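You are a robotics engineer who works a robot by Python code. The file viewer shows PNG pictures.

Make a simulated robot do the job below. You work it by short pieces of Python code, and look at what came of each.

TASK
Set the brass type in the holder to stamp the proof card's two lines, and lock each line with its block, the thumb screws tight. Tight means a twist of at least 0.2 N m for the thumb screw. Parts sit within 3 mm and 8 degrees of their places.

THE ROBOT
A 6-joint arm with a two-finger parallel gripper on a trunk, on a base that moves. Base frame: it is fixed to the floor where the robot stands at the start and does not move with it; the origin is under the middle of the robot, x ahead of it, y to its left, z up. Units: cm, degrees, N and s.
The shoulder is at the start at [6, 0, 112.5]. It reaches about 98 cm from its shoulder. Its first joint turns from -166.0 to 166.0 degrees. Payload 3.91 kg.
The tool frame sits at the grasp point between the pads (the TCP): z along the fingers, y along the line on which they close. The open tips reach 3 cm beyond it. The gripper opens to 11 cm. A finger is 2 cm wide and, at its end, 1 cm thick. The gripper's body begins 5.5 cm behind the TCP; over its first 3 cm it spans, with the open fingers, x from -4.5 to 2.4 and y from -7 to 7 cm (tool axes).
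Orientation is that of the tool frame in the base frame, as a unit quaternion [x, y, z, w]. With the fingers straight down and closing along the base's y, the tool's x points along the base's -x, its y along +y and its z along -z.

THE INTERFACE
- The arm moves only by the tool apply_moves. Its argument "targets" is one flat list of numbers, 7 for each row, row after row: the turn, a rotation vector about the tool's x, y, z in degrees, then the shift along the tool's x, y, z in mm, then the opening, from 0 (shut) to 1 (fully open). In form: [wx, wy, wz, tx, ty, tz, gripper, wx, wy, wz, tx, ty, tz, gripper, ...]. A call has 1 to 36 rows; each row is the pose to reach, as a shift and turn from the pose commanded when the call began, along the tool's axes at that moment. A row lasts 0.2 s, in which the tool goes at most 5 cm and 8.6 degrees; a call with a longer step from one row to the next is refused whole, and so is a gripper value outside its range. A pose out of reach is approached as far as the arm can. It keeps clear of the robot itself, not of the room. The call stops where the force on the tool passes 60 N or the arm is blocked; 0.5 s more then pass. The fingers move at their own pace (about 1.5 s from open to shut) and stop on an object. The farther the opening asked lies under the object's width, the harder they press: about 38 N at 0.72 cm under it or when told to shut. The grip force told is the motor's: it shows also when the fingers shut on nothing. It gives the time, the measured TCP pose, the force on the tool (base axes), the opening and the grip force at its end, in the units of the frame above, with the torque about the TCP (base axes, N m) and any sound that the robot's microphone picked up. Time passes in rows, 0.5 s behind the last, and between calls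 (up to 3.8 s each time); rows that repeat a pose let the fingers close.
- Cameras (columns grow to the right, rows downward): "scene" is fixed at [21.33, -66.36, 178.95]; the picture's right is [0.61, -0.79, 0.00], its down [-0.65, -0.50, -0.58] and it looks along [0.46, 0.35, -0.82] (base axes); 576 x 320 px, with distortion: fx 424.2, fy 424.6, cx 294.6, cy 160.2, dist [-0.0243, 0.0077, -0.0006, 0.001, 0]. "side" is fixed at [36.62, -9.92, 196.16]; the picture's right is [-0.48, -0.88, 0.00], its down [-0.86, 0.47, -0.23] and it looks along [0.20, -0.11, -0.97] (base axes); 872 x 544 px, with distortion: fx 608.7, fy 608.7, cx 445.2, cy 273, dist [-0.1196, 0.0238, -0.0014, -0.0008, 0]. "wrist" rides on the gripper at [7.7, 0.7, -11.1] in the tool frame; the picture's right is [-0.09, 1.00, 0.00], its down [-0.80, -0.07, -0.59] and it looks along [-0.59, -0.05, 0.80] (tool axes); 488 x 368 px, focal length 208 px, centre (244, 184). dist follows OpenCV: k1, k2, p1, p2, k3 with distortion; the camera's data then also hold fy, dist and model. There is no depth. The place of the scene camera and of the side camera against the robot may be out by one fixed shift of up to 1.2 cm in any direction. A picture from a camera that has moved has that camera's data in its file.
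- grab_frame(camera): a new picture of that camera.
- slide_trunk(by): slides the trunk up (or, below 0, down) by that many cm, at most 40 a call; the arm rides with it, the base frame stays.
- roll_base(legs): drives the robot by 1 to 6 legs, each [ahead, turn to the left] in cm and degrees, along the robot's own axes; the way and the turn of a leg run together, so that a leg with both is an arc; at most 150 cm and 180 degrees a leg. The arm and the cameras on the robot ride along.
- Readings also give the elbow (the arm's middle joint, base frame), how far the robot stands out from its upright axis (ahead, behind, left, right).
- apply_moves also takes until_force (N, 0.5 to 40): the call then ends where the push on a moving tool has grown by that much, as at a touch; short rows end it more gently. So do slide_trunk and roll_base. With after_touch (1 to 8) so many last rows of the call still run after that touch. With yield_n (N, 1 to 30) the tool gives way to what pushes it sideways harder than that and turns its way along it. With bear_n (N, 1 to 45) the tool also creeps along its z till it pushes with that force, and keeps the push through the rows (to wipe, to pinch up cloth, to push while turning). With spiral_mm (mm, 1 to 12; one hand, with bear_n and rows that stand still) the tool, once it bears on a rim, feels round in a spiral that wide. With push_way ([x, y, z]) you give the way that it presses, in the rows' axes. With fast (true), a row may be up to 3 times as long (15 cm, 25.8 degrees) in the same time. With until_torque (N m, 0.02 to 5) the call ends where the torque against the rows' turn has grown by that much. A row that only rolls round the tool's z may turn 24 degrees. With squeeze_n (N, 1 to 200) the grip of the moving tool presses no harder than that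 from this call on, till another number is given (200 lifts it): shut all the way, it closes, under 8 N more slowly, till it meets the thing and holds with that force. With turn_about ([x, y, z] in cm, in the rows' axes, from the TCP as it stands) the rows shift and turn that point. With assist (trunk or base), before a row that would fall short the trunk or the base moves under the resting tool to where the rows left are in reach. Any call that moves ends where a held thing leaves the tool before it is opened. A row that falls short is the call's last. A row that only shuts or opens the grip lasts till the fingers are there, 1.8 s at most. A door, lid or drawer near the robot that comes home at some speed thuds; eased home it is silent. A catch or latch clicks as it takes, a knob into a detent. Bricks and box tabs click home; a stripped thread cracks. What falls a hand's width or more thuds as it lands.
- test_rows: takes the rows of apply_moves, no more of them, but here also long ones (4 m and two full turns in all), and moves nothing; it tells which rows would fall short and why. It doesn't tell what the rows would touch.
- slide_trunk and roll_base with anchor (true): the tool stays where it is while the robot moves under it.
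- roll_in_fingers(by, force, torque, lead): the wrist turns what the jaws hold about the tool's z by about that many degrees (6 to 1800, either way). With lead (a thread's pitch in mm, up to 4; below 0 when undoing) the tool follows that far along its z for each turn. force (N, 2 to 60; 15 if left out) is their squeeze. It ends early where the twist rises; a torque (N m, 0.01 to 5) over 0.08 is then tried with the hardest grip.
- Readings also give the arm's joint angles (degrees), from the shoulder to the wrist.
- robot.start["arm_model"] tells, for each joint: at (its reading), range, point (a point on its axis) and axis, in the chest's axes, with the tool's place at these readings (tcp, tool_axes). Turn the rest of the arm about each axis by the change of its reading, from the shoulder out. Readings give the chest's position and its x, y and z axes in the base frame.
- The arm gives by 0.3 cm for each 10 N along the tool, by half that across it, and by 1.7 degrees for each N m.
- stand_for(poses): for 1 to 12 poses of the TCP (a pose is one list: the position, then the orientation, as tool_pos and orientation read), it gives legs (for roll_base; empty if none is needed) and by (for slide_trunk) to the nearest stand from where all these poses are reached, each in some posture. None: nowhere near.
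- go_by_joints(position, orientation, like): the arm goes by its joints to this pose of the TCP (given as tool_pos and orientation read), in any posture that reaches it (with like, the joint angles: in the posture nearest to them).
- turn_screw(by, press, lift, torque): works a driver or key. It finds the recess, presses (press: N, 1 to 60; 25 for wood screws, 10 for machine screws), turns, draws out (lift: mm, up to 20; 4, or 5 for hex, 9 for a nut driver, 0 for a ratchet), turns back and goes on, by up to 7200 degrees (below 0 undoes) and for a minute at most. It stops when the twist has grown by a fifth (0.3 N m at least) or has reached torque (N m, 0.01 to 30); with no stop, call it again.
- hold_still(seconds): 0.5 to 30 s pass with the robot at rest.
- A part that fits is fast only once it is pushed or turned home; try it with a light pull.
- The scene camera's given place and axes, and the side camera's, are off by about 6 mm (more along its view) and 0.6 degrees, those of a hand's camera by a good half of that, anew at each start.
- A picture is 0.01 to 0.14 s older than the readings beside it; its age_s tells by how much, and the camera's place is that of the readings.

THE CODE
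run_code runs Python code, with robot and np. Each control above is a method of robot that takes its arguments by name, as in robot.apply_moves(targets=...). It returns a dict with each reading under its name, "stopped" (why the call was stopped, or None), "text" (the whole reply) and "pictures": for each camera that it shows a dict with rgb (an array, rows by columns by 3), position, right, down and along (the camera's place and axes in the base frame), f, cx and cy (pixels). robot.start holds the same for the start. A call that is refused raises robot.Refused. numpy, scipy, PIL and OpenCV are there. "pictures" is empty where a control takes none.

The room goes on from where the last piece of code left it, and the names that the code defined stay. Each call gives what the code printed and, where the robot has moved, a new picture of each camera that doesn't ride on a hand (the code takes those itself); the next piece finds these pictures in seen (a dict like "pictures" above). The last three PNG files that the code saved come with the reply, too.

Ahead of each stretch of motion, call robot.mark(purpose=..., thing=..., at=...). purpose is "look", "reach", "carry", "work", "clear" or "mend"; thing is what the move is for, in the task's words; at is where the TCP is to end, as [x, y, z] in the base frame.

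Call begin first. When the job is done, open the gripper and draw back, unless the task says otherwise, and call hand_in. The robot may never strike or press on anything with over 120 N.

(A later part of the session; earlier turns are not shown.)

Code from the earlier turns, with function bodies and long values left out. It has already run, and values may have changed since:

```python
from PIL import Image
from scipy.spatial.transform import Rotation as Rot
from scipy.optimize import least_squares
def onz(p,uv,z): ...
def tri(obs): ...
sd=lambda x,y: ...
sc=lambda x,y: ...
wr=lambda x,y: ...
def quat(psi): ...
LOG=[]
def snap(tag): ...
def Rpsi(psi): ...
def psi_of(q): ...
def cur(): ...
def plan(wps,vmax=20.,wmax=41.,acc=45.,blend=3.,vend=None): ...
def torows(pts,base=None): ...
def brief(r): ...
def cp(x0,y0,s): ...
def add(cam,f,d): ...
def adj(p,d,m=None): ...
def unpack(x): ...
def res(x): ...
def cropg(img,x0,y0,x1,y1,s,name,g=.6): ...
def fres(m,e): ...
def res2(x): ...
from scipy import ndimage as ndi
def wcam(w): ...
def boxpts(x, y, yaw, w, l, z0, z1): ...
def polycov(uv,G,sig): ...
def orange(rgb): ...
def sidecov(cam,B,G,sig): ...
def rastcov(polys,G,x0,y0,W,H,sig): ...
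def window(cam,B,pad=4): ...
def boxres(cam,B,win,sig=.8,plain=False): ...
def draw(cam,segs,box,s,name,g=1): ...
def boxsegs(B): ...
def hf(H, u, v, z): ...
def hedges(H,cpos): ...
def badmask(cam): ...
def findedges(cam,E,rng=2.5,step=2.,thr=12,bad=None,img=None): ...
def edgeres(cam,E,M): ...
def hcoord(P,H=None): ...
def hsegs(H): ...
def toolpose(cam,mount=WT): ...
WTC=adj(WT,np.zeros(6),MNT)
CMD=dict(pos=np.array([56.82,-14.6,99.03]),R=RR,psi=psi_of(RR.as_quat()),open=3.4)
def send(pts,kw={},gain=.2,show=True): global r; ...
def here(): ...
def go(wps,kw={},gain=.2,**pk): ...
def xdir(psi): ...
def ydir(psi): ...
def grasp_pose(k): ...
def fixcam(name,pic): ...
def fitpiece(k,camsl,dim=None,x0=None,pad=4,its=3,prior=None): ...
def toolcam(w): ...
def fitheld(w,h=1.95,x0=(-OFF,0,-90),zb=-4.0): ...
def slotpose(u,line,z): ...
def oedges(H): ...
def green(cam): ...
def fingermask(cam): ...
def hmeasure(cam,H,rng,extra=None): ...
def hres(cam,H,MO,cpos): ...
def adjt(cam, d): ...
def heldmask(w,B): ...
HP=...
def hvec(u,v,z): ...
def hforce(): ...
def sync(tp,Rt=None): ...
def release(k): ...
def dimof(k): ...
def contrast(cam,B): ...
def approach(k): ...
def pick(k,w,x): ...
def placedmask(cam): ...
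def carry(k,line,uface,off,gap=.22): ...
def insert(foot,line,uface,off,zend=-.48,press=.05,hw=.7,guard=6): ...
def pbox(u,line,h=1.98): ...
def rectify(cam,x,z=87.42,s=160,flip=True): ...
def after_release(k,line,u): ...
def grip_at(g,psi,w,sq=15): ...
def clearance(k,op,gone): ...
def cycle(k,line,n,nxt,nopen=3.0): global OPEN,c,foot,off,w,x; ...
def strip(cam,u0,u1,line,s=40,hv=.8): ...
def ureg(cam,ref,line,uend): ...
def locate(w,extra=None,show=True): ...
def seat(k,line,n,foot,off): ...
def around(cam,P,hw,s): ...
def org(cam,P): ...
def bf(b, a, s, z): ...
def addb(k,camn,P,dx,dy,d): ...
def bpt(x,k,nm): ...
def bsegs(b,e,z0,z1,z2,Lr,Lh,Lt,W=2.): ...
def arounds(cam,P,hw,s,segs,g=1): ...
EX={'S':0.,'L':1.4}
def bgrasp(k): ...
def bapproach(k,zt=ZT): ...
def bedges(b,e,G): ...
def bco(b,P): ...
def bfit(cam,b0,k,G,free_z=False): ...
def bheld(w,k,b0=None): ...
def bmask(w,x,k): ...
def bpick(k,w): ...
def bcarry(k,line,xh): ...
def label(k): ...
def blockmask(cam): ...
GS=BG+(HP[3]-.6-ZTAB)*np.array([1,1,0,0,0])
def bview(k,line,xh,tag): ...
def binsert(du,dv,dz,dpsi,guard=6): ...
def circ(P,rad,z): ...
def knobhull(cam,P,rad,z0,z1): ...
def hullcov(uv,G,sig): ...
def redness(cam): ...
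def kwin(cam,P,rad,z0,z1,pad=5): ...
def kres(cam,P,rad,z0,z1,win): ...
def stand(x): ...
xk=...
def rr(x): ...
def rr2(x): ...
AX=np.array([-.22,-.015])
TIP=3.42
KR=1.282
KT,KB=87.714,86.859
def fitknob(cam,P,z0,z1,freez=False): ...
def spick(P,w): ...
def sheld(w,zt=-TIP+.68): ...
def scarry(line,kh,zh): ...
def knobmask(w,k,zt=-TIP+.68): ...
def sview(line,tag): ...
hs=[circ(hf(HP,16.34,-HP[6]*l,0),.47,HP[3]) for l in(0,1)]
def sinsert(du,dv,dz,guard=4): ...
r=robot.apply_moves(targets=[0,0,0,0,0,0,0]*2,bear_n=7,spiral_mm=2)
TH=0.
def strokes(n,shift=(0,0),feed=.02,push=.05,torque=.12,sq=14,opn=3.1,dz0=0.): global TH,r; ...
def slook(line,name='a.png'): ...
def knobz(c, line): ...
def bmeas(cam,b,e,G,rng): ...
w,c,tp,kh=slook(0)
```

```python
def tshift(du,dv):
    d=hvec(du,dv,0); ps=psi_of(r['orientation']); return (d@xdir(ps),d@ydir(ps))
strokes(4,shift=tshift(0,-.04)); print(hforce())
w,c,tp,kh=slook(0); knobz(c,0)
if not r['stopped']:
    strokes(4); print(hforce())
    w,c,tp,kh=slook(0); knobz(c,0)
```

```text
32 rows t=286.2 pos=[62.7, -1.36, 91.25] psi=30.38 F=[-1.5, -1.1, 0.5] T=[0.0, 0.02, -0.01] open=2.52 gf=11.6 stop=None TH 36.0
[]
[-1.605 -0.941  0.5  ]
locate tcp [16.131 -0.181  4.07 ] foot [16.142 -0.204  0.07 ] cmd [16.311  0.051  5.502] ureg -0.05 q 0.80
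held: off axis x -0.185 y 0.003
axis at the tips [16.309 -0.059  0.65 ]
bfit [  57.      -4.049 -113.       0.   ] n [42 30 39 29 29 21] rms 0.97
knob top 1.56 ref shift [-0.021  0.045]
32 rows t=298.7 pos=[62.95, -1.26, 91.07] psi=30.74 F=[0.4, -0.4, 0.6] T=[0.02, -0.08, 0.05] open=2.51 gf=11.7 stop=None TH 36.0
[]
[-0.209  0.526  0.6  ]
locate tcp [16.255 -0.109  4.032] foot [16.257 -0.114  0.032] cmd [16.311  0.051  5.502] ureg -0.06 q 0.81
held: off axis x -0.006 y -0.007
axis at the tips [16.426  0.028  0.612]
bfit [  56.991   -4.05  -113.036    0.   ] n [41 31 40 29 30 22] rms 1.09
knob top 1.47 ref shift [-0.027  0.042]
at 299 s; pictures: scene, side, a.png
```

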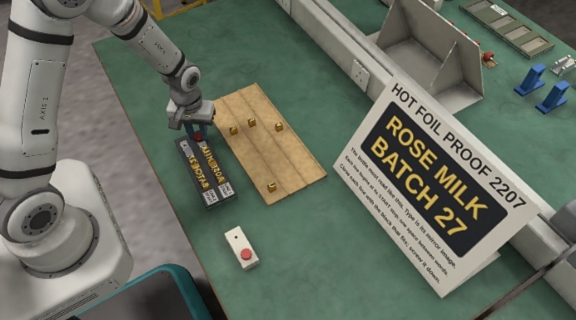

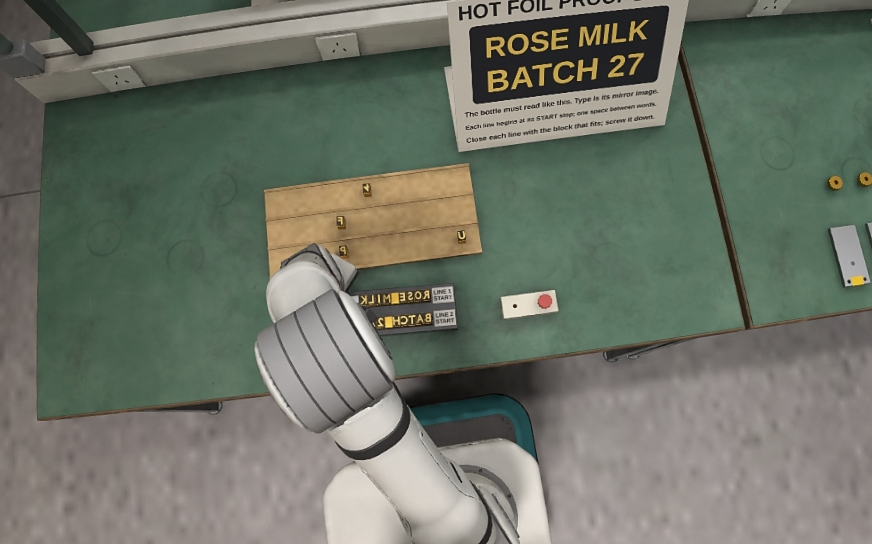

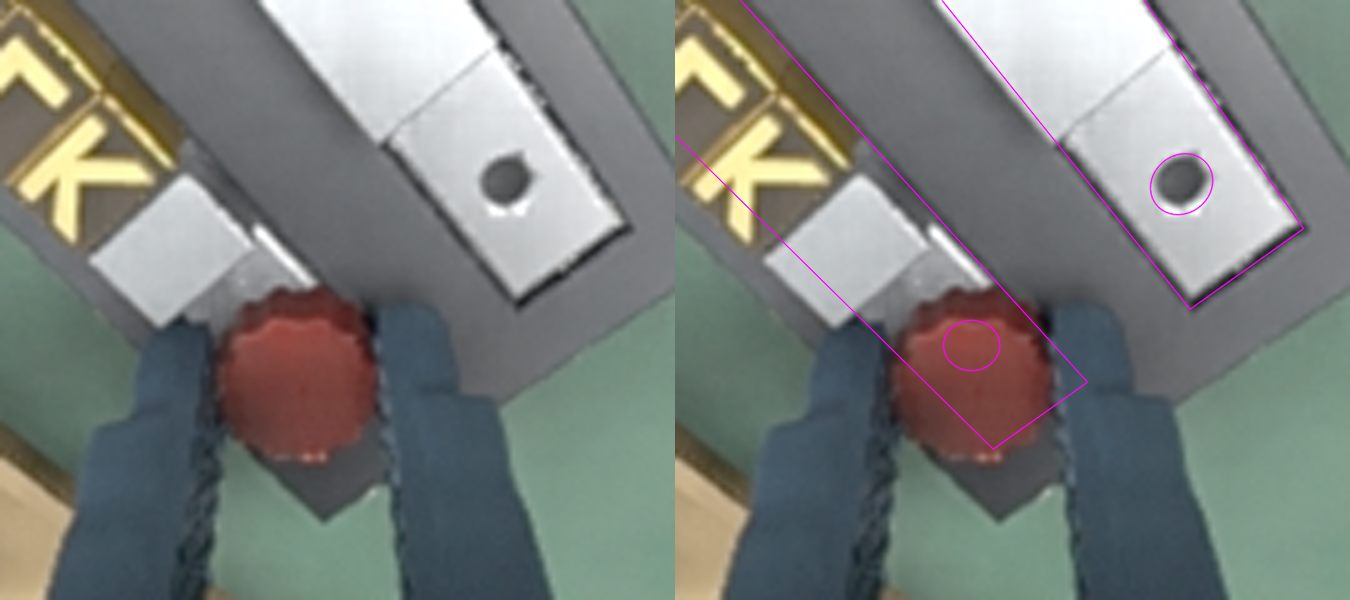

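```python
for i in range(3):
    strokes(4,feed=.01); print(hforce())
    w,c,tp,kh=slook(0); knobz(c,0)
    if r['stopped'] or np.linalg.norm(r['force'])>7: break
```

```text
32 rows t=310.4 pos=[62.8, -1.18, 91.07] psi=30.85 F=[-0.4, 1.1, 1.4] T=[-0.01, 0.03, 0.01] open=2.52 gf=11.3 stop=None TH 36.0
[]
[ 0.851 -0.803  1.4  ]
locate tcp [16.213 -0.128  3.95 ] foot [16.229 -0.132 -0.049] cmd [16.311  0.051  5.502] ureg -0.04 q 0.81
held: off axis x -0.038 y -0.011
axis at the tips [16.396  0.009  0.531]
bfit [  56.992   -4.052 -113.059    0.   ] n [35 31 40 29 30 22] rms 1.10
knob top 1.37 ref shift [-0.025  0.04 ]
32 rows t=313.7 pos=[62.82, -1.15, 91.02] psi=60.00 F=[-0.1, 0.5, 0.2] T=[0.03, 0.02, 0.02] open=3.15 gf=0.0 stop=stopped in row 9: the torque grew by the amount asked; the commanded pose is now the measured one TH 6.633660218628492
[]
[ 0.419 -0.29   0.2  ]
locate tcp [16.159 -0.021  3.872] foot [16.154 -0.032 -0.128] cmd [16.311  0.051  5.502] ureg -0.00 q 0.86
held: off axis x -0.004 y -0.010
axis at the tips [16.372  0.01   0.452]
bfit [  56.959   -4.081 -112.985   -0.   ] n [39 27 38 26 28 18] rms 0.90
knob top 1.26 ref shift [-0.063  0.013]
at 314 s; pictures: scene, side, a.png
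```

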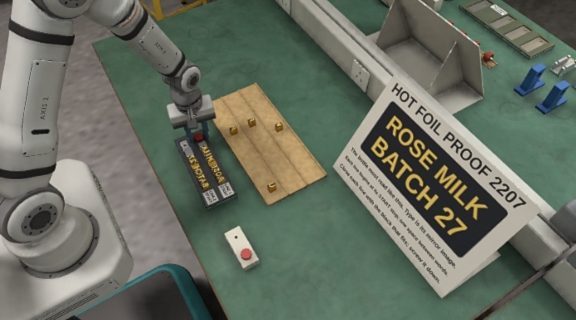

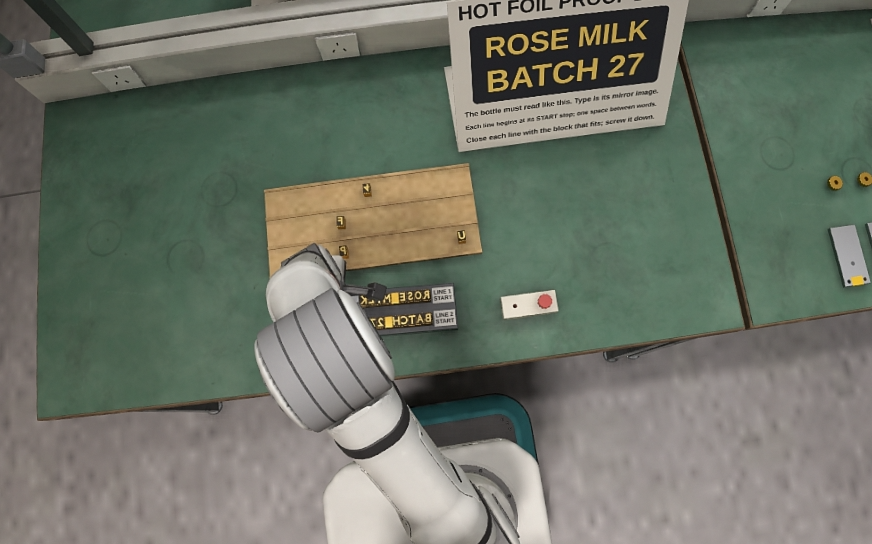

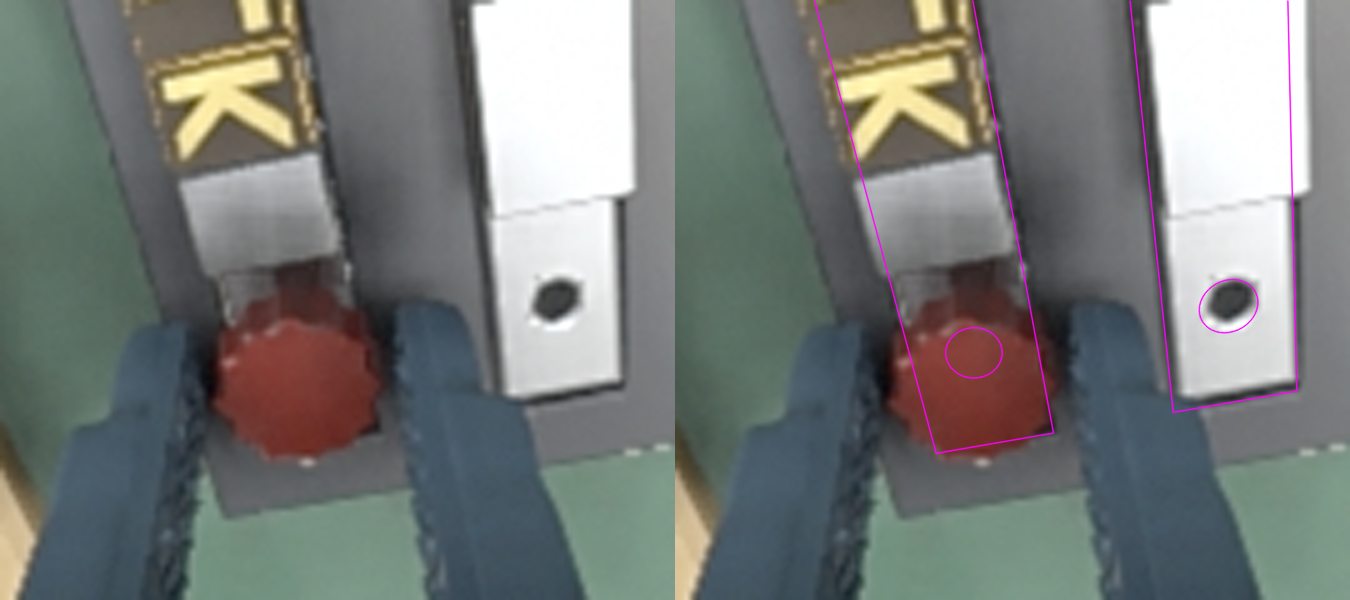

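```python
def tighten(torque=.3,step=2.5):
    global r,TH
    n=int((36-TH)/step); rows=[[0,0,0,0,0,0,0]] if r['opening']>2.7 else []
    rows+=[[0,0,step*(i+1),0,0,0,0] for i in range(n)]
    r=robot.apply_moves(targets=[float(v) for v in np.ravel(rows)],until_torque=torque,squeeze_n=38)
    TH=(HP[2]+90)-psi_of(r['orientation']); print(r['text']); print('TH',TH)
tighten()
w,c,tp,kh=slook(0); knobz(c,0)
```

```text
time: 318.4
tool_pos: [62.81, -1.33, 91.03]
orientation: [-0.28, 0.96, 0.001, -0.001]
force: [-0.2, 0.2, 0.8]
ft_torque: [0.05, 0.04, 0.23]
opening: 2.43
grip_force: 38.3
joint angles: [-22.9, 32.1, 0.0, 125.5, -0.2, 22.4, -29.1]
elbow: [45.3, -2.32, 144.43]
joints allow a turn about the tool's z of: [200.0, -140.0]
trunk travel left (down, up): [-55.0, 6.0]
robot x, y, heading: [15.39, -1.45, -19.6]
stands out: [50.6, 26.0, 26.3, 26.3]
chest position: [15.24, -1.62, 112.55]
chest axes: [[0.9416, -0.3368, -0.0001], [0.3368, 0.9416, 0.0], [0.0001, 0.0, 1.0]]
TH 34.11517860691214
locate tcp [16.23  -0.121  3.901] foot [16.226 -0.124 -0.099] cmd [16.311  0.051  5.502] ureg -0.03 q 0.81
held: off axis x -0.062 y -0.018
axis at the tips [16.401  0.012  0.48 ]
bfit [  56.996   -4.046 -112.977    0.   ] n [42 31 40 29 30 22] rms 0.91
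knob top 1.37 ref shift [-0.027  0.048]
at 318 s; pictures: scene, side, a.png
```

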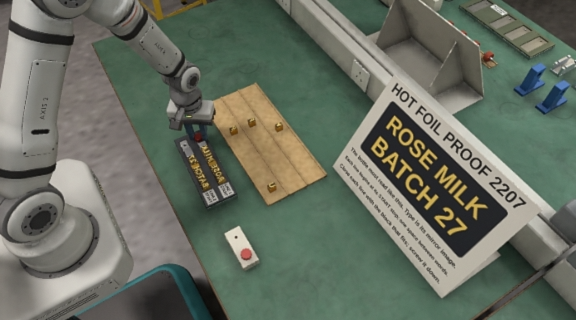

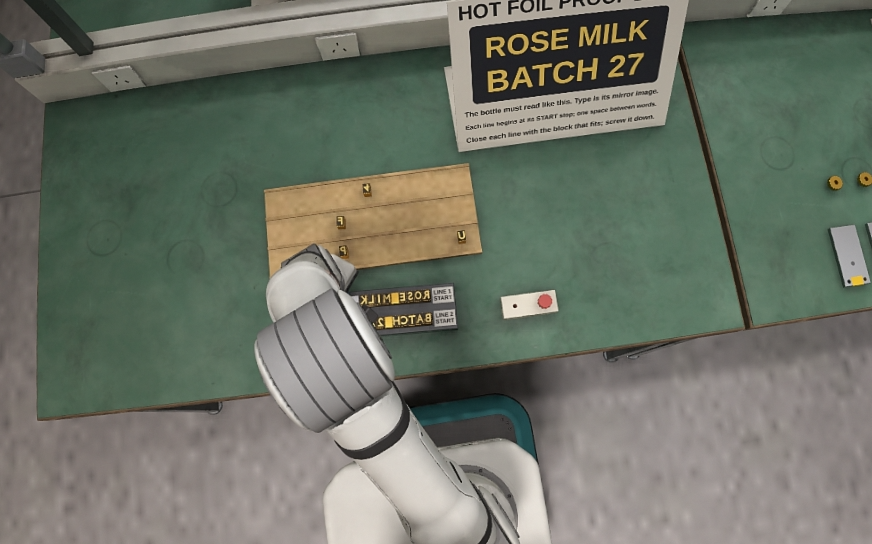

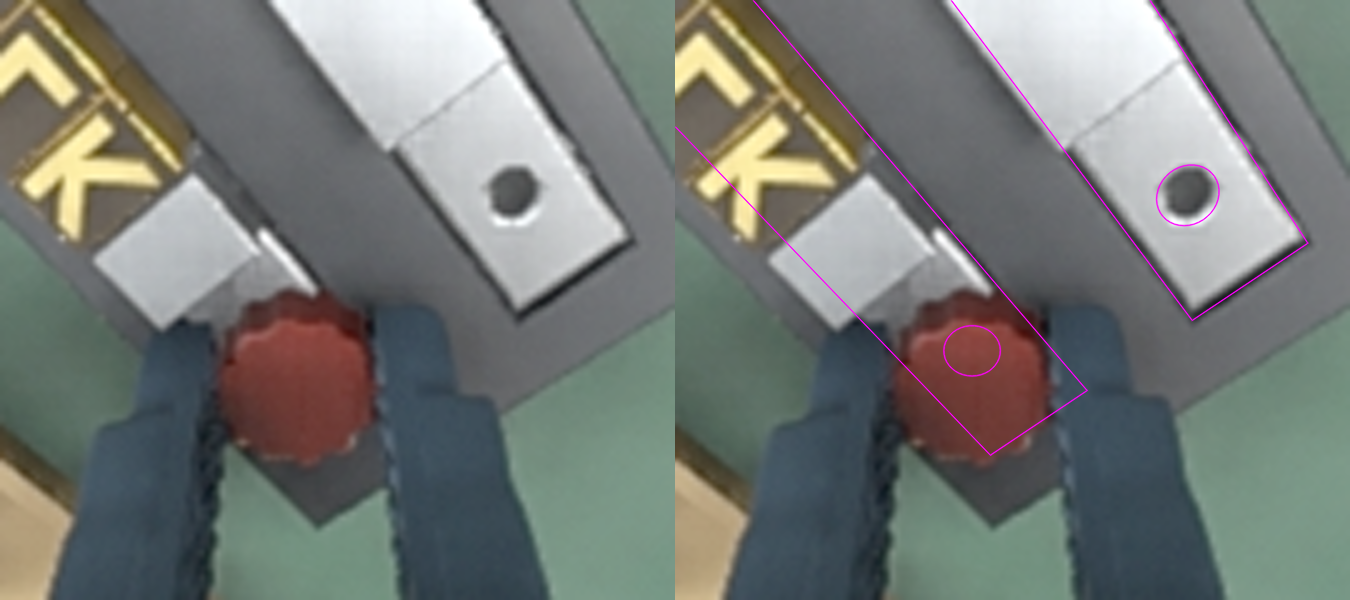

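```python
def regrip(back,opn=3.1):
    global r,TH
    m=int(np.ceil(back/24)); rows=[[0,0,0,0,0,0,opn/11]] if r['opening']<2.7 else []
    rows+=[[0,0,-back*(i+1)/m,0,0,0,opn/11] for i in range(m)]
    r=robot.apply_moves(targets=[float(v) for v in np.ravel(rows)]); TH=(HP[2]+90)-psi_of(r['orientation']); print(brief(r),TH)
regrip(60); tighten(.33,3.)
w,c,tp,kh=slook(0)
```

```text
t=319.9 pos=[62.87, -1.38, 91.03] psi=92.43 F=[0.8, 0.6, 0.2] T=[0.03, -0.03, 0.0] open=3.11 gf=0.0 stop=None -25.79522908960429
time: 323.1
tool_pos: [62.84, -1.38, 91.02]
orientation: [-0.596, 0.803, 0.003, -0.004]
force: [0.0, -1.7, 1.2]
ft_torque: [-0.01, 0.1, -0.25]
opening: 2.43
grip_force: 38.2
joint angles: [-22.8, 32.3, 0.0, 125.3, 0.0, 22.8, -70.0]
elbow: [45.29, -2.19, 144.67]
joints allow a turn about the tool's z of: [240.0, -100.0]
trunk travel left (down, up): [-55.0, 6.0]
robot x, y, heading: [15.39, -1.45, -19.6]
stands out: [50.5, 26.0, 26.3, 26.3]
chest position: [15.24, -1.63, 112.55]
chest axes: [[0.9416, -0.3368, -0.0001], [0.3368, 0.9416, 0.0], [0.0, 0.0, 1.0]]
stopped in row 9: the torque grew by the amount asked; the commanded pose is now the measured one
TH -6.531939682591016
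locate tcp [16.069  0.022  3.812] foot [16.055 -0.009 -0.188] cmd [16.311  0.051  5.502] ureg 0.02 q 0.85
held: off axis x -0.101 y -0.036
axis at the tips [16.277 -0.015  0.391]
at 323 s; pictures: scene, side, a.png
```

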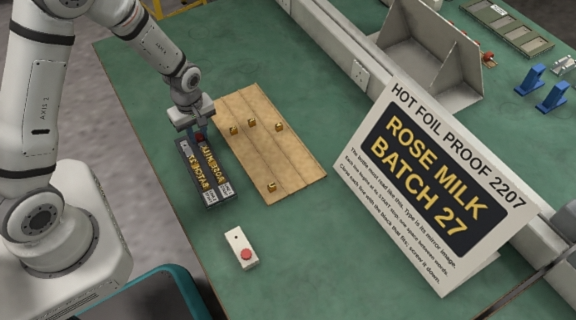

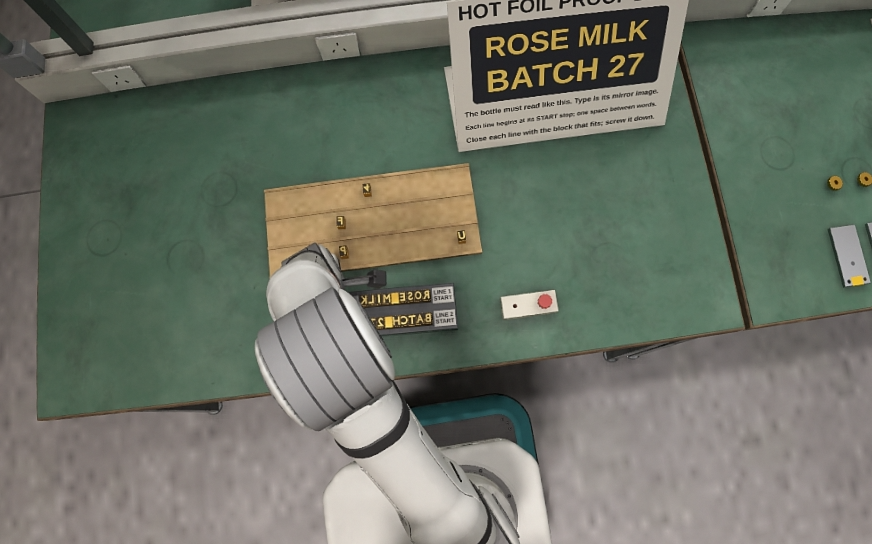

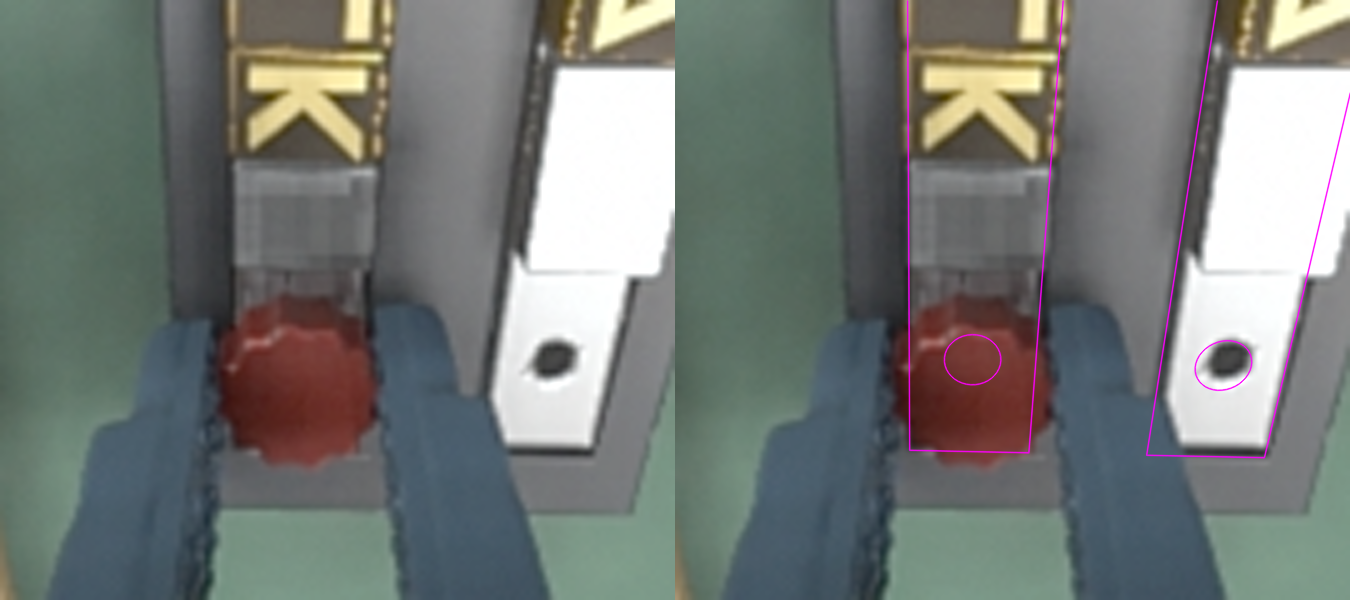

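```python
CMD.update(pos=np.array(tp),R=Rot.from_quat(r['orientation']),psi=psi_of(r['orientation']),open=0)
def srelease(line,opn=3.1):
    p=CMD['pos'].copy(); ps=CMD['psi']
    robot.mark(purpose='clear',thing='thumb screw for line %d'%(line+1),at=[float(v) for v in p+[0,0,1.8]])
    send([[*p,ps,opn],[*(p+[0,0,.4]),ps,opn],[*(p+[0,0,1.2]),ps,opn],[*(p+[0,0,1.8]),ps,opn]],gain=0.)
srelease(0)
w=snap('screw 0 free'); a=w['rgb'].astype(int); cam=wcam(w)
c,tp,Rt=locate(w,placedmask(cam)|blockmask(cam)|ndi.binary_dilation(a[...,0]-a[...,1]>30,iterations=4)); sync(tp); knobz(c,0); im0=draw(c,[],(185,85,320,205),5,None,g=.7)
SB=np.r_[xk[2:4],KT]; PSI=HP[2]+90; g=SB-AX[0]*xdir(PSI)+np.array([.05,.1,0])
robot.mark(purpose='reach',thing='thumb screw for line 2',at=[float(g[0]),float(g[1]),90.5])
p=CMD['pos'].copy()
go([[p[0],p[1],94.2,CMD['psi'],3.1],[g[0],g[1],94.2,PSI,3.7],[g[0],g[1],91.8,PSI,3.7]],blend=[1.3,2.2],gain=.1)
w=snap('screw B hover'); cam=wcam(w); k=fitknob(cam,SB,KB,KT); print(k,SB,r['joint angles'])
Image.fromarray(np.hstack([im0,draw(cam,[circ(k,KR,KT),circ(k,KR,KB)],(185,85,320,205),5,None,g=.7)])).save('a.png')
```

```text
4 rows t=324.3 pos=[62.83, -1.27, 92.8] psi=73.74 F=[-0.5, -0.6, 0.9] T=[0.0, 0.03, -0.02] open=3.12 gf=0.1 stop=None err [0.1  0.18 0.05] [-0.14 -0.39  0.57]
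locate tcp [16.086  0.051  5.669] foot [16.096  0.066  1.669] cmd [16.069  0.022  5.612] ureg 0.11 q 0.86
bfit [  56.939   -4.071 -113.448   -0.   ] n [34 24 34 13 22  9] rms 0.97
knob top 1.28 ref shift [-0.046  0.007]
13 rows t=327.3 pos=[45.6, -33.86, 91.83] psi=67.00 F=[-0.5, -1.3, -0.1] T=[-0.02, -0.01, 0.0] open=3.64 gf=0.2 stop=None err [0.09 0.13 0.03] [-0.1  -0.06  0.36]
[ 45.592 -33.669   0.   ] [ 45.549 -33.892  87.714] [31.1, 28.9, 0.0, 130.8, 0.0, 20.2, -117.8]
at 327 s; pictures: scene, side, a.png
```

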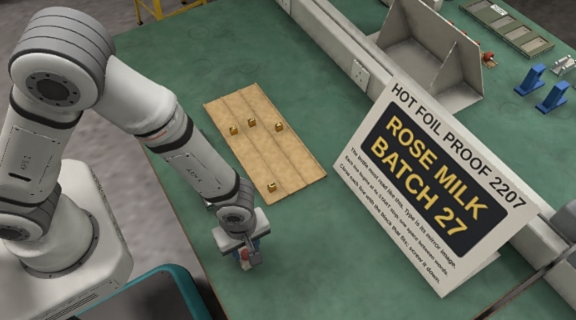

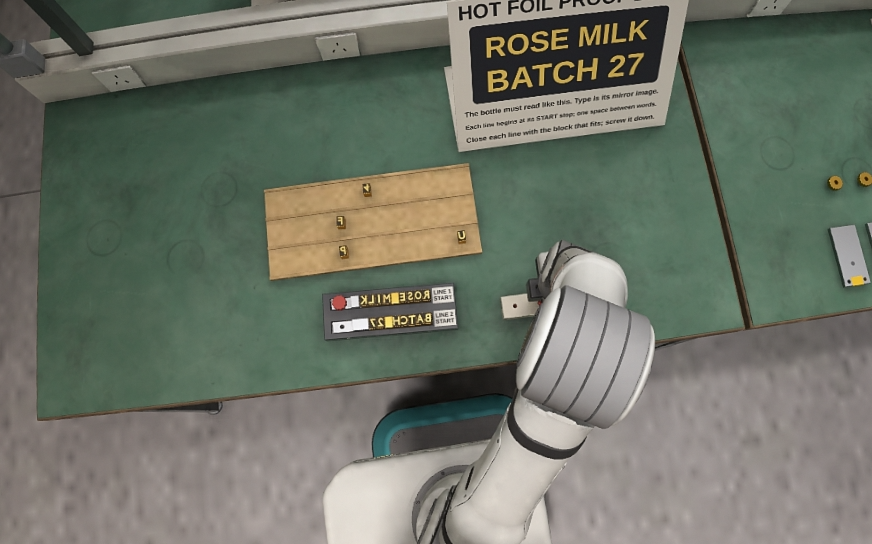

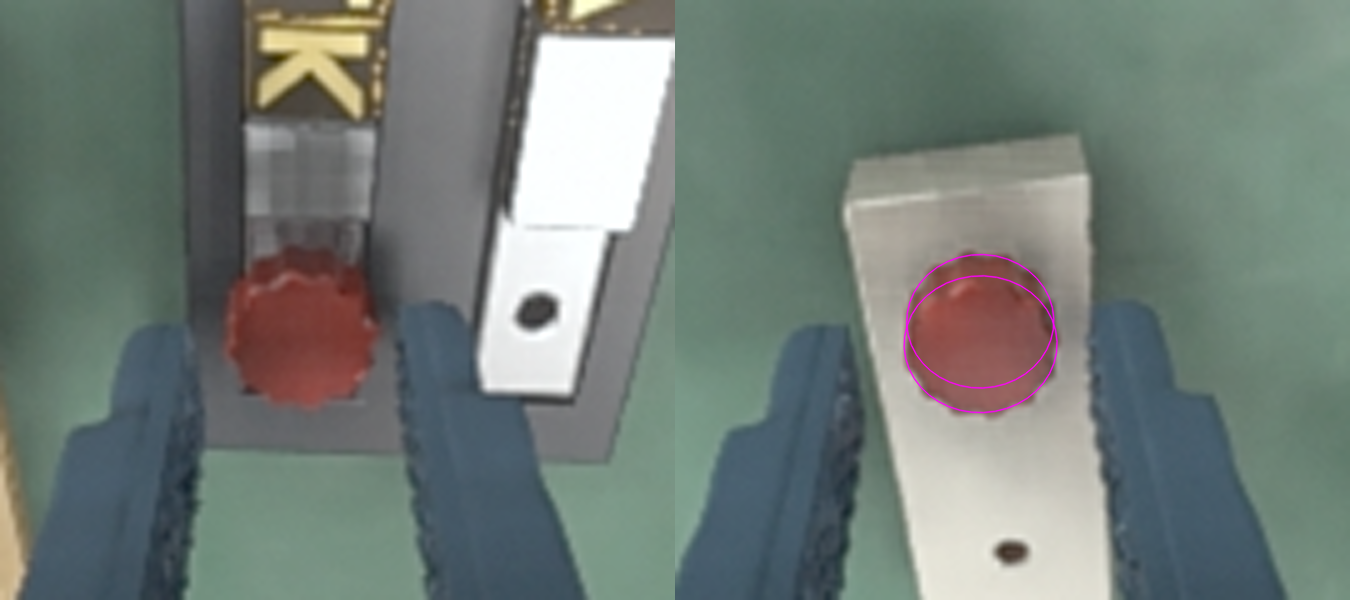

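```python
kh,im=spick(np.r_[k[:2],KT],w)
if 2.3<r['opening']<2.6:
    w,c,tp,kh,im=scarry(1,kh,93.2); sync(tp)
    Image.fromarray(np.hstack([draw(c,s,(165,85,290,200),6,None,g=.7) for s in([],hs+hsegs(HP)[::2])])).save('a.png')
```

```text
knob [ 45.592 -33.669   0.   ]
5 rows t=329.5 pos=[45.46, -33.92, 90.45] psi=67.00 F=[-0.4, 0.1, -1.0] T=[-0.01, 0.02, -0.01] open=2.48 gf=18.6 stop=None err [ 0.06  0.05 -0.  ] [-0.06  0.1   0.33]
held: off axis x -0.047 y -0.008
14 rows t=332.7 pos=[58.83, 0.44, 93.14] psi=67.00 F=[0.8, -0.2, 0.6] T=[0.01, 0.02, 0.0] open=2.48 gf=18.5 stop=None err [-0.    0.2  -0.06] [-0.06  0.1   0.36]
held: off axis x -0.017 y -0.050
locate tcp [16.152 -4.299  5.99 ] foot [16.15  -4.292  1.99 ] cmd [16.092 -4.232  6.056] ureg -0.02 q 0.29
knob [16.388 -4.23   2.82 ]
at 333 s; pictures: scene, side, a.png
```

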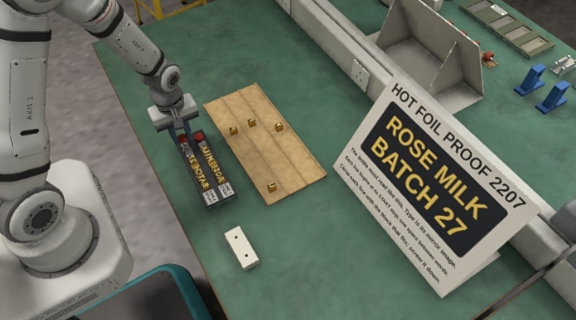

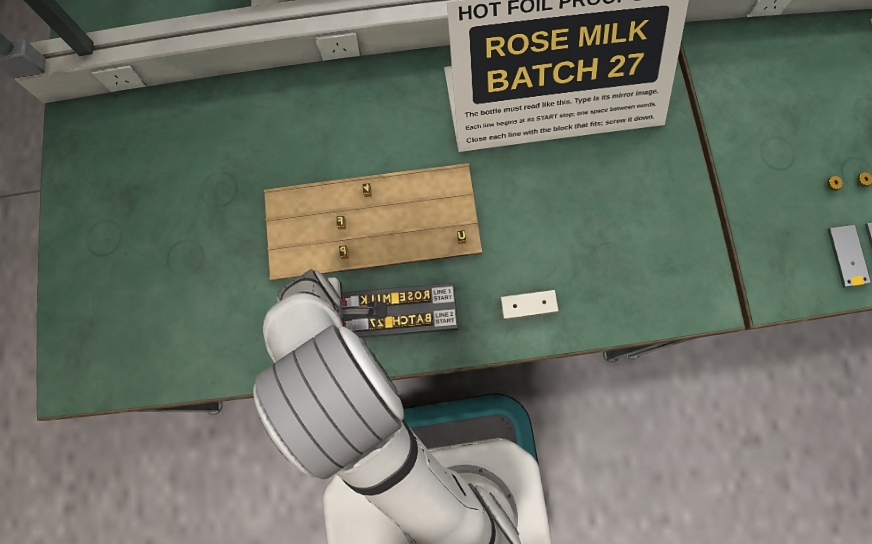

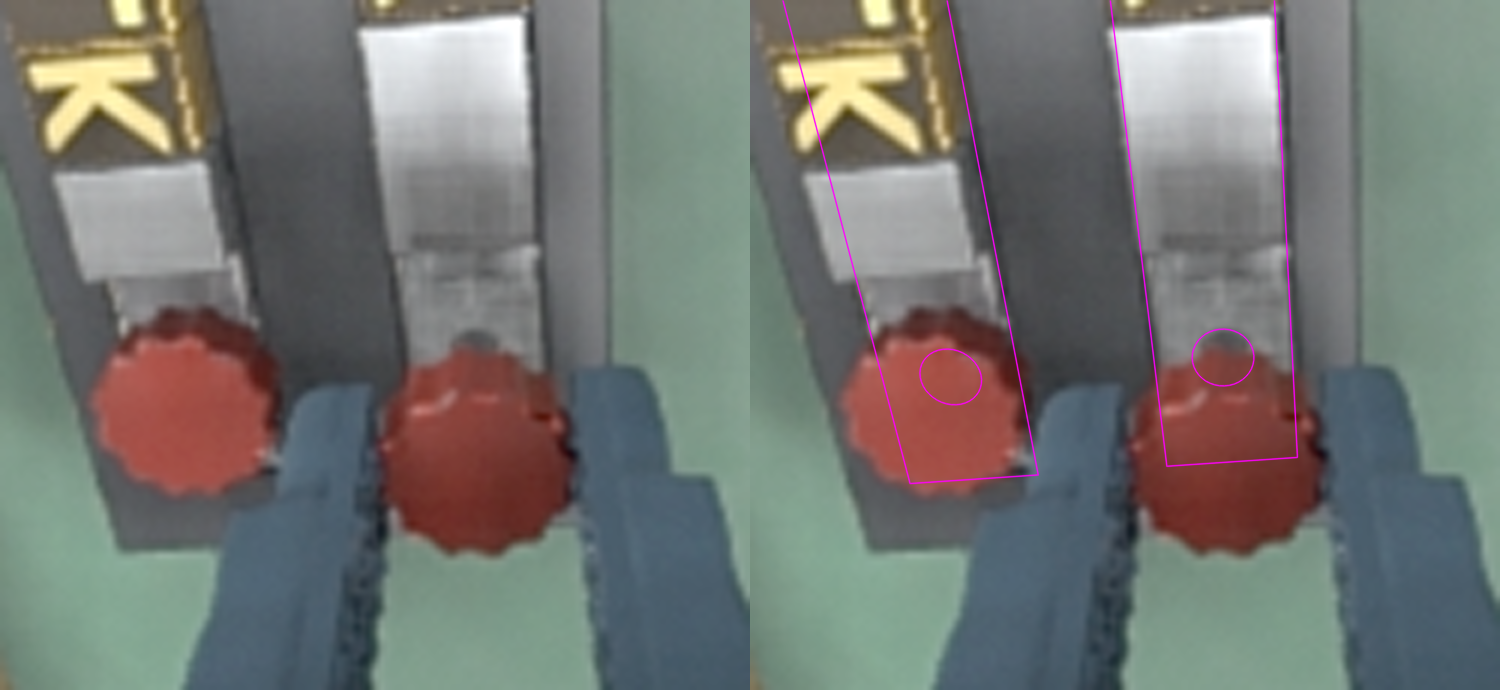

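```python
robot.mark(purpose='work',thing='thumb screw for line 2',at=[float(tp[0]),float(tp[1]),91.5])
r=robot.apply_moves(targets=[0,0,0,0,0,0,0]*2,bear_n=7,spiral_mm=2); print(r['text']); print(hforce())
w,c,tp,kh,im=sview(1,'in')
Image.fromarray(np.hstack([draw(c,s,(165,85,290,200),6,None,g=.7) for s in([],hs+hsegs(HP)[::2])])).save('a.png')
print('axis',hcoord(tp+toolpose(c,WTC)[1].apply([AX[0],AX[1],TIP])))
```

```text
time: 339.1
tool_pos: [58.97, 0.34, 91.38]
orientation: [-0.548, 0.836, 0.001, 0.0]
force: [-2.2, 3.9, 1.5]
mean force: [0.89, 1.27, 4.5]
ft_torque: [0.14, 0.03, -0.01]
opening: 2.48
grip_force: 18.4
joint angles: [-25.5, 29.0, 0.0, 132.1, 0.5, 18.9, -61.1]
elbow: [43.6, -1.17, 145.88]
joints allow a turn about the tool's z of: [230.0, -110.0]
the tool went since the first touch: [0.01, -0.01, -0.01]
trunk travel left (down, up): [-55.0, 6.0]
robot x, y, heading: [15.39, -1.46, -19.6]
stands out: [46.2, 26.0, 26.3, 26.3]
chest position: [15.22, -1.59, 112.53]
chest axes: [[0.9416, -0.3368, 0.0002], [0.3368, 0.9416, -0.0003], [-0.0001, 0.0004, 1.0]]
stopped in row 2: it sank and bears again, or is held from two sides; the commanded pose is now the measured one
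[ 2.708 -3.566  1.5  ]
held: off axis x -0.059 y -0.047
locate tcp [16.159 -4.233  4.224] foot [16.172 -4.238  0.224] cmd [16.152 -4.299  5.99 ] ureg 0.02 q 0.42
knob [16.448 -4.174  1.054]
axis [16.39  -4.222  0.804]
at 339 s; pictures: scene, side, a.png
```

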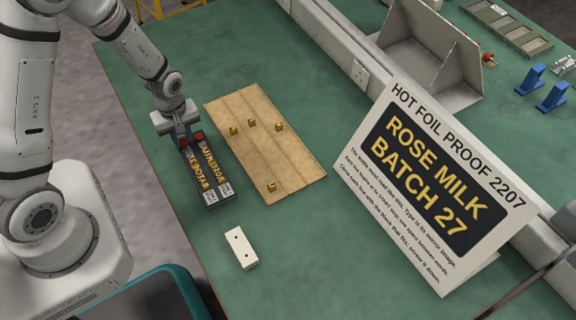

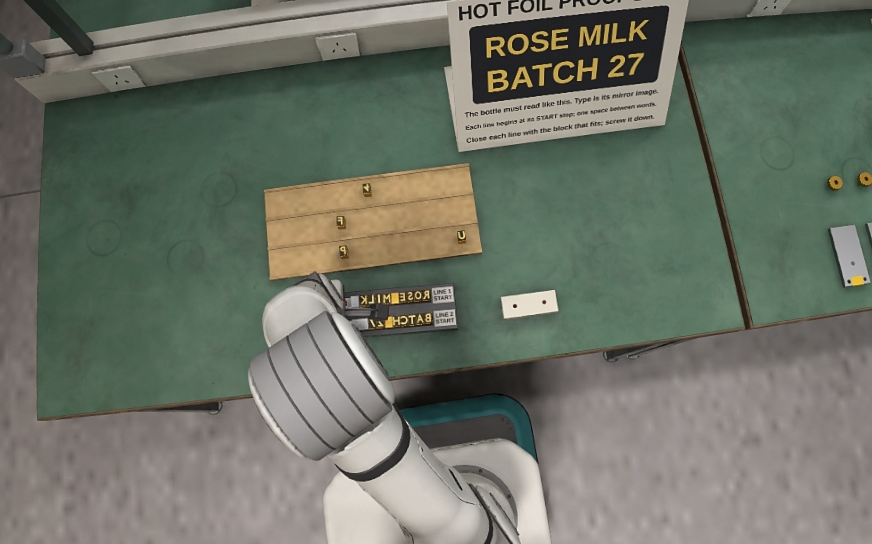

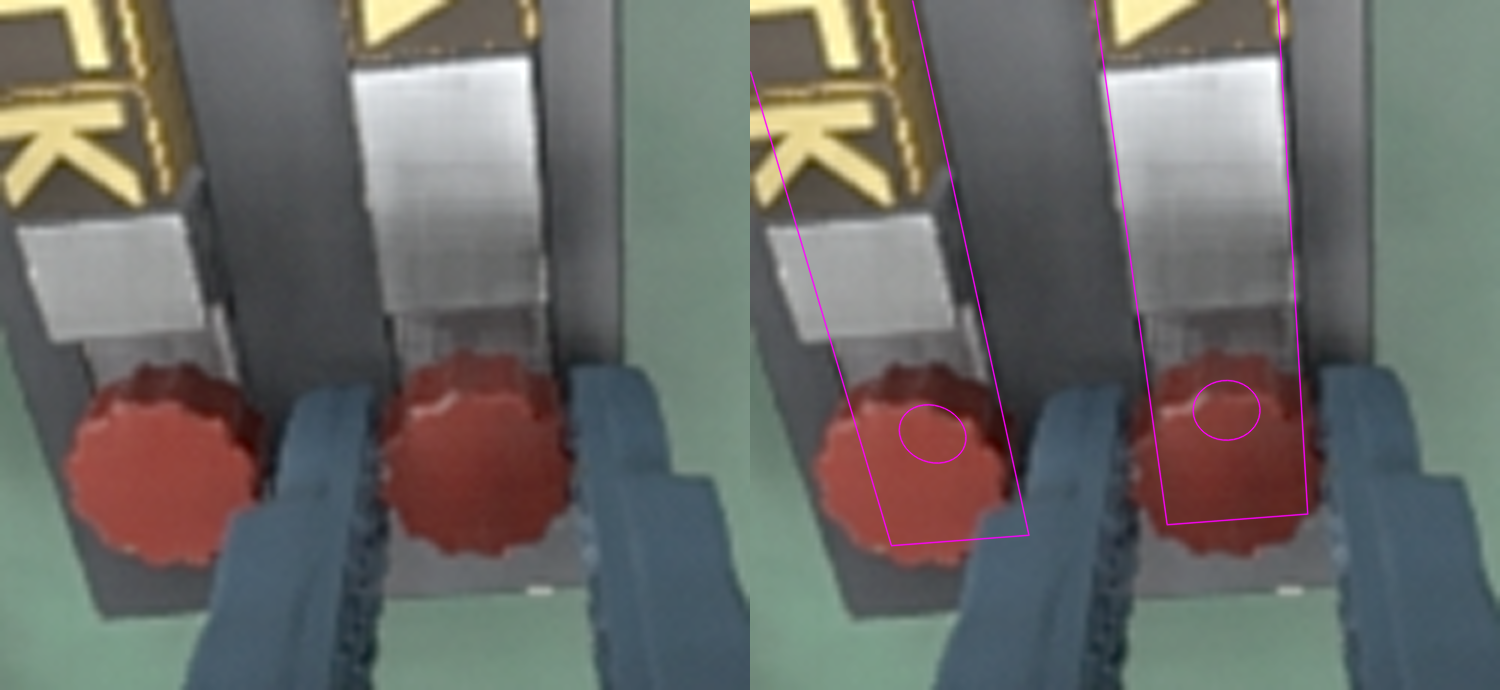

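```python
def slook(line,name='a.png'):
    w=snap('screw %d turn'%line); cam=wcam(w); a=cam['rgb'].astype(int); red=ndi.binary_dilation(a[...,0]-a[...,1]>30,iterations=4)
    c,tp,Rt=locate(w,placedmask(cam)|blockmask(cam)|red); k,im=sheld(w)
    ax=hcoord(tp+Rt.apply([AX[0],AX[1],TIP])); print('axis at the tips',ax)
    Image.fromarray(np.hstack([draw(c,s,(165,85,300,205),5,None,g=.7) for s in([],hs+hsegs(HP)[::2])])).save(name); return w,c,tp,k
TH=0.
robot.mark(purpose='work',thing='thumb screw for line 2',at=[58.95,.35,91.05])
strokes(3,shift=tshift(.03,-.04),feed=.014,opn=3.0); print(hforce())
w,c,tp,kh=slook(1)
if not r['stopped'] and np.linalg.norm(r['force'])<6:
    strokes(4,feed=.014,opn=3.0); print(hforce())
    w,c,tp,kh=slook(1)
```

```text
26 rows t=348.1 pos=[58.92, 0.55, 91.26] psi=30.49 F=[-3.7, 0.2, 0.9] T=[-0.04, -0.03, 0.03] open=2.48 gf=12.0 stop=None TH 36.0
[]
[-1.284 -3.476  0.9  ]
locate tcp [16.157 -4.138  4.012] foot [16.17  -4.145  0.012] cmd [16.152 -4.299  5.99 ] ureg -0.06 q 0.43
held: off axis x -0.132 y -0.010
axis at the tips [16.337 -4.002  0.592]
32 rows t=359.6 pos=[58.91, 0.37, 91.15] psi=30.38 F=[-2.7, -1.8, 1.0] T=[-0.04, -0.05, 0.0] open=2.49 gf=11.6 stop=None TH 36.0
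[]
[-2.723 -1.765  1.   ]
locate tcp [16.173 -4.276  4.095] foot [16.188 -4.276  0.095] cmd [16.152 -4.299  5.99 ] ureg -0.00 q 0.46
held: off axis x -0.230 y 0.003
axis at the tips [16.355 -4.134  0.675]
at 360 s; pictures: scene, side, a.png
```

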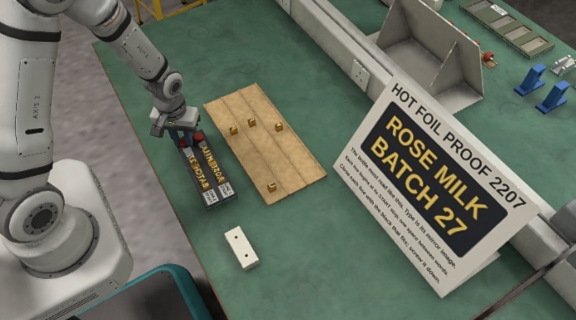

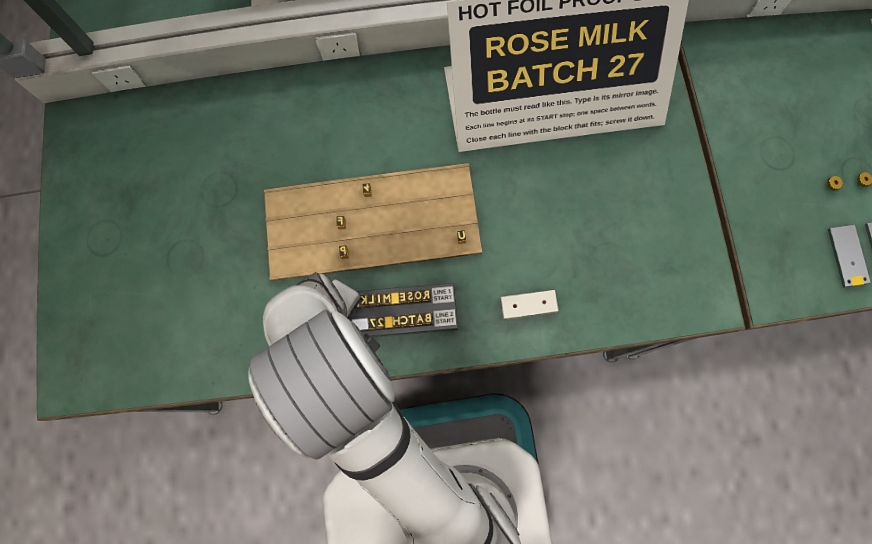

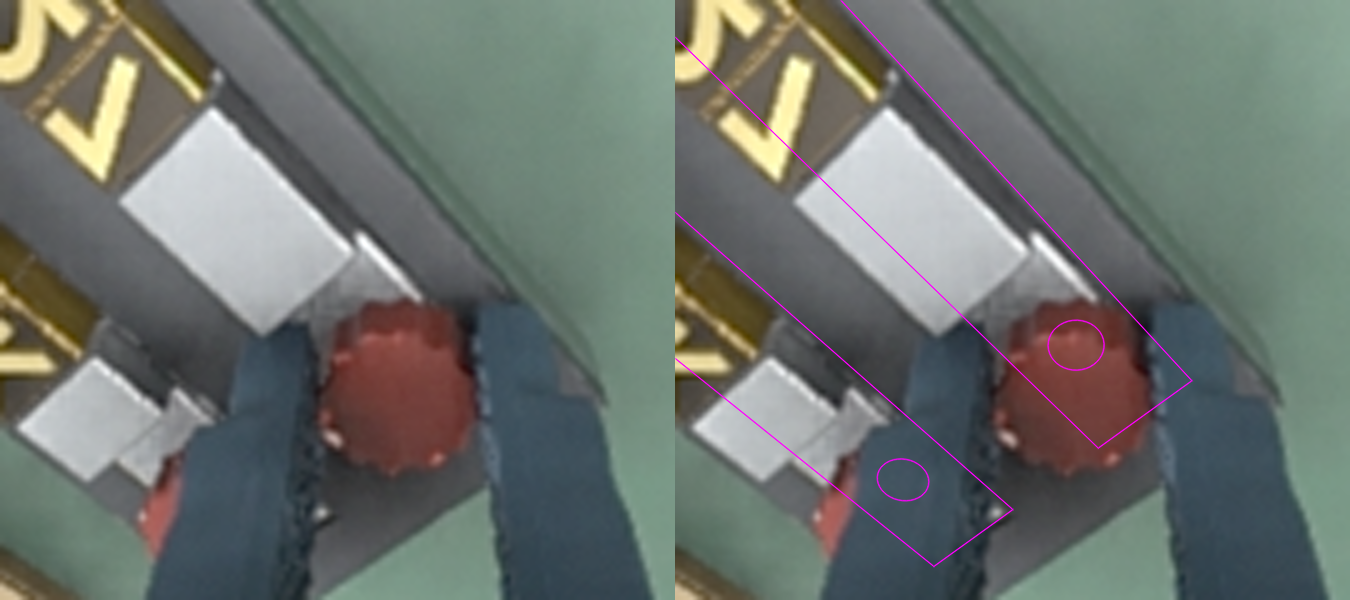

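```python
def axischeck(w):
    cam=wcam(w); p=hf(HP,11.35,-HP[6],0); G=GS.copy()
    xb=bfit(cam,np.array([p[0],p[1],HP[2]-90]),'L',G); tp_,Rt_=toolpose(cam,WTC); ax=tp_+Rt_.apply([AX[0],AX[1],TIP])
    P=bf(xb[:3],5.03,0,0); z=1.5
    for it in range(3):
        win=kwin(cam,P,KR,HP[3]+z-.855,HP[3]+z); z=least_squares(lambda z:kres(cam,P,KR,HP[3]+z[0]-.855,HP[3]+z[0],win),[z],loss='soft_l1').x[0]
    d=hcoord(P)[:2]-hcoord(ax)[:2]; print('hole minus axis (u,v)',d,'knob top %.2f'%z,'tips %.2f'%hcoord(ax)[2]); return d
for l in LOG[-3:]: d=axischeck(l)
strokes(4,shift=tshift(*np.clip(d*.5,-.06,.06)),feed=.012,opn=3.0); print(hforce())
w,c,tp,kh=slook(1); d=axischeck(w)
```

```text
bfit [  57.086   -4.044 -112.127    0.   ] n [36 12 36  3 25  0] rms 0.99
hole minus axis (u,v) [ 0.088 -0.085] knob top 1.35 tips 0.66
bfit [  57.175   -4.153 -113.107    0.   ] n [37  6 35  3 22  0] rms 0.89
hole minus axis (u,v) [ 0.08  -0.023] knob top 1.46 tips 0.59
bfit [  57.203   -4.051 -112.541    0.   ] n [37  9 35  2 22  0] rms 1.35
hole minus axis (u,v) [0.166 0.043] knob top 1.54 tips 0.68
32 rows t=371.3 pos=[58.93, 0.36, 91.3] psi=30.49 F=[-1.8, 3.8, 0.3] T=[0.01, 0.01, 0.01] open=2.49 gf=10.9 stop=None TH 36.0
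[]
[ 2.775 -3.159  0.3  ]
locate tcp [16.211 -4.26   3.966] foot [16.21  -4.266 -0.034] cmd [16.152 -4.299  5.99 ] ureg -0.07 q 0.59
held: off axis x -0.039 y 0.012
axis at the tips [16.379 -4.123  0.546]
bfit [  57.201   -4.129 -112.803    0.   ] n [37  5 35  1 22  0] rms 1.22
hole minus axis (u,v) [ 0.053 -0.031] knob top 1.37 tips 0.62
at 371 s; pictures: scene, side, a.png
```

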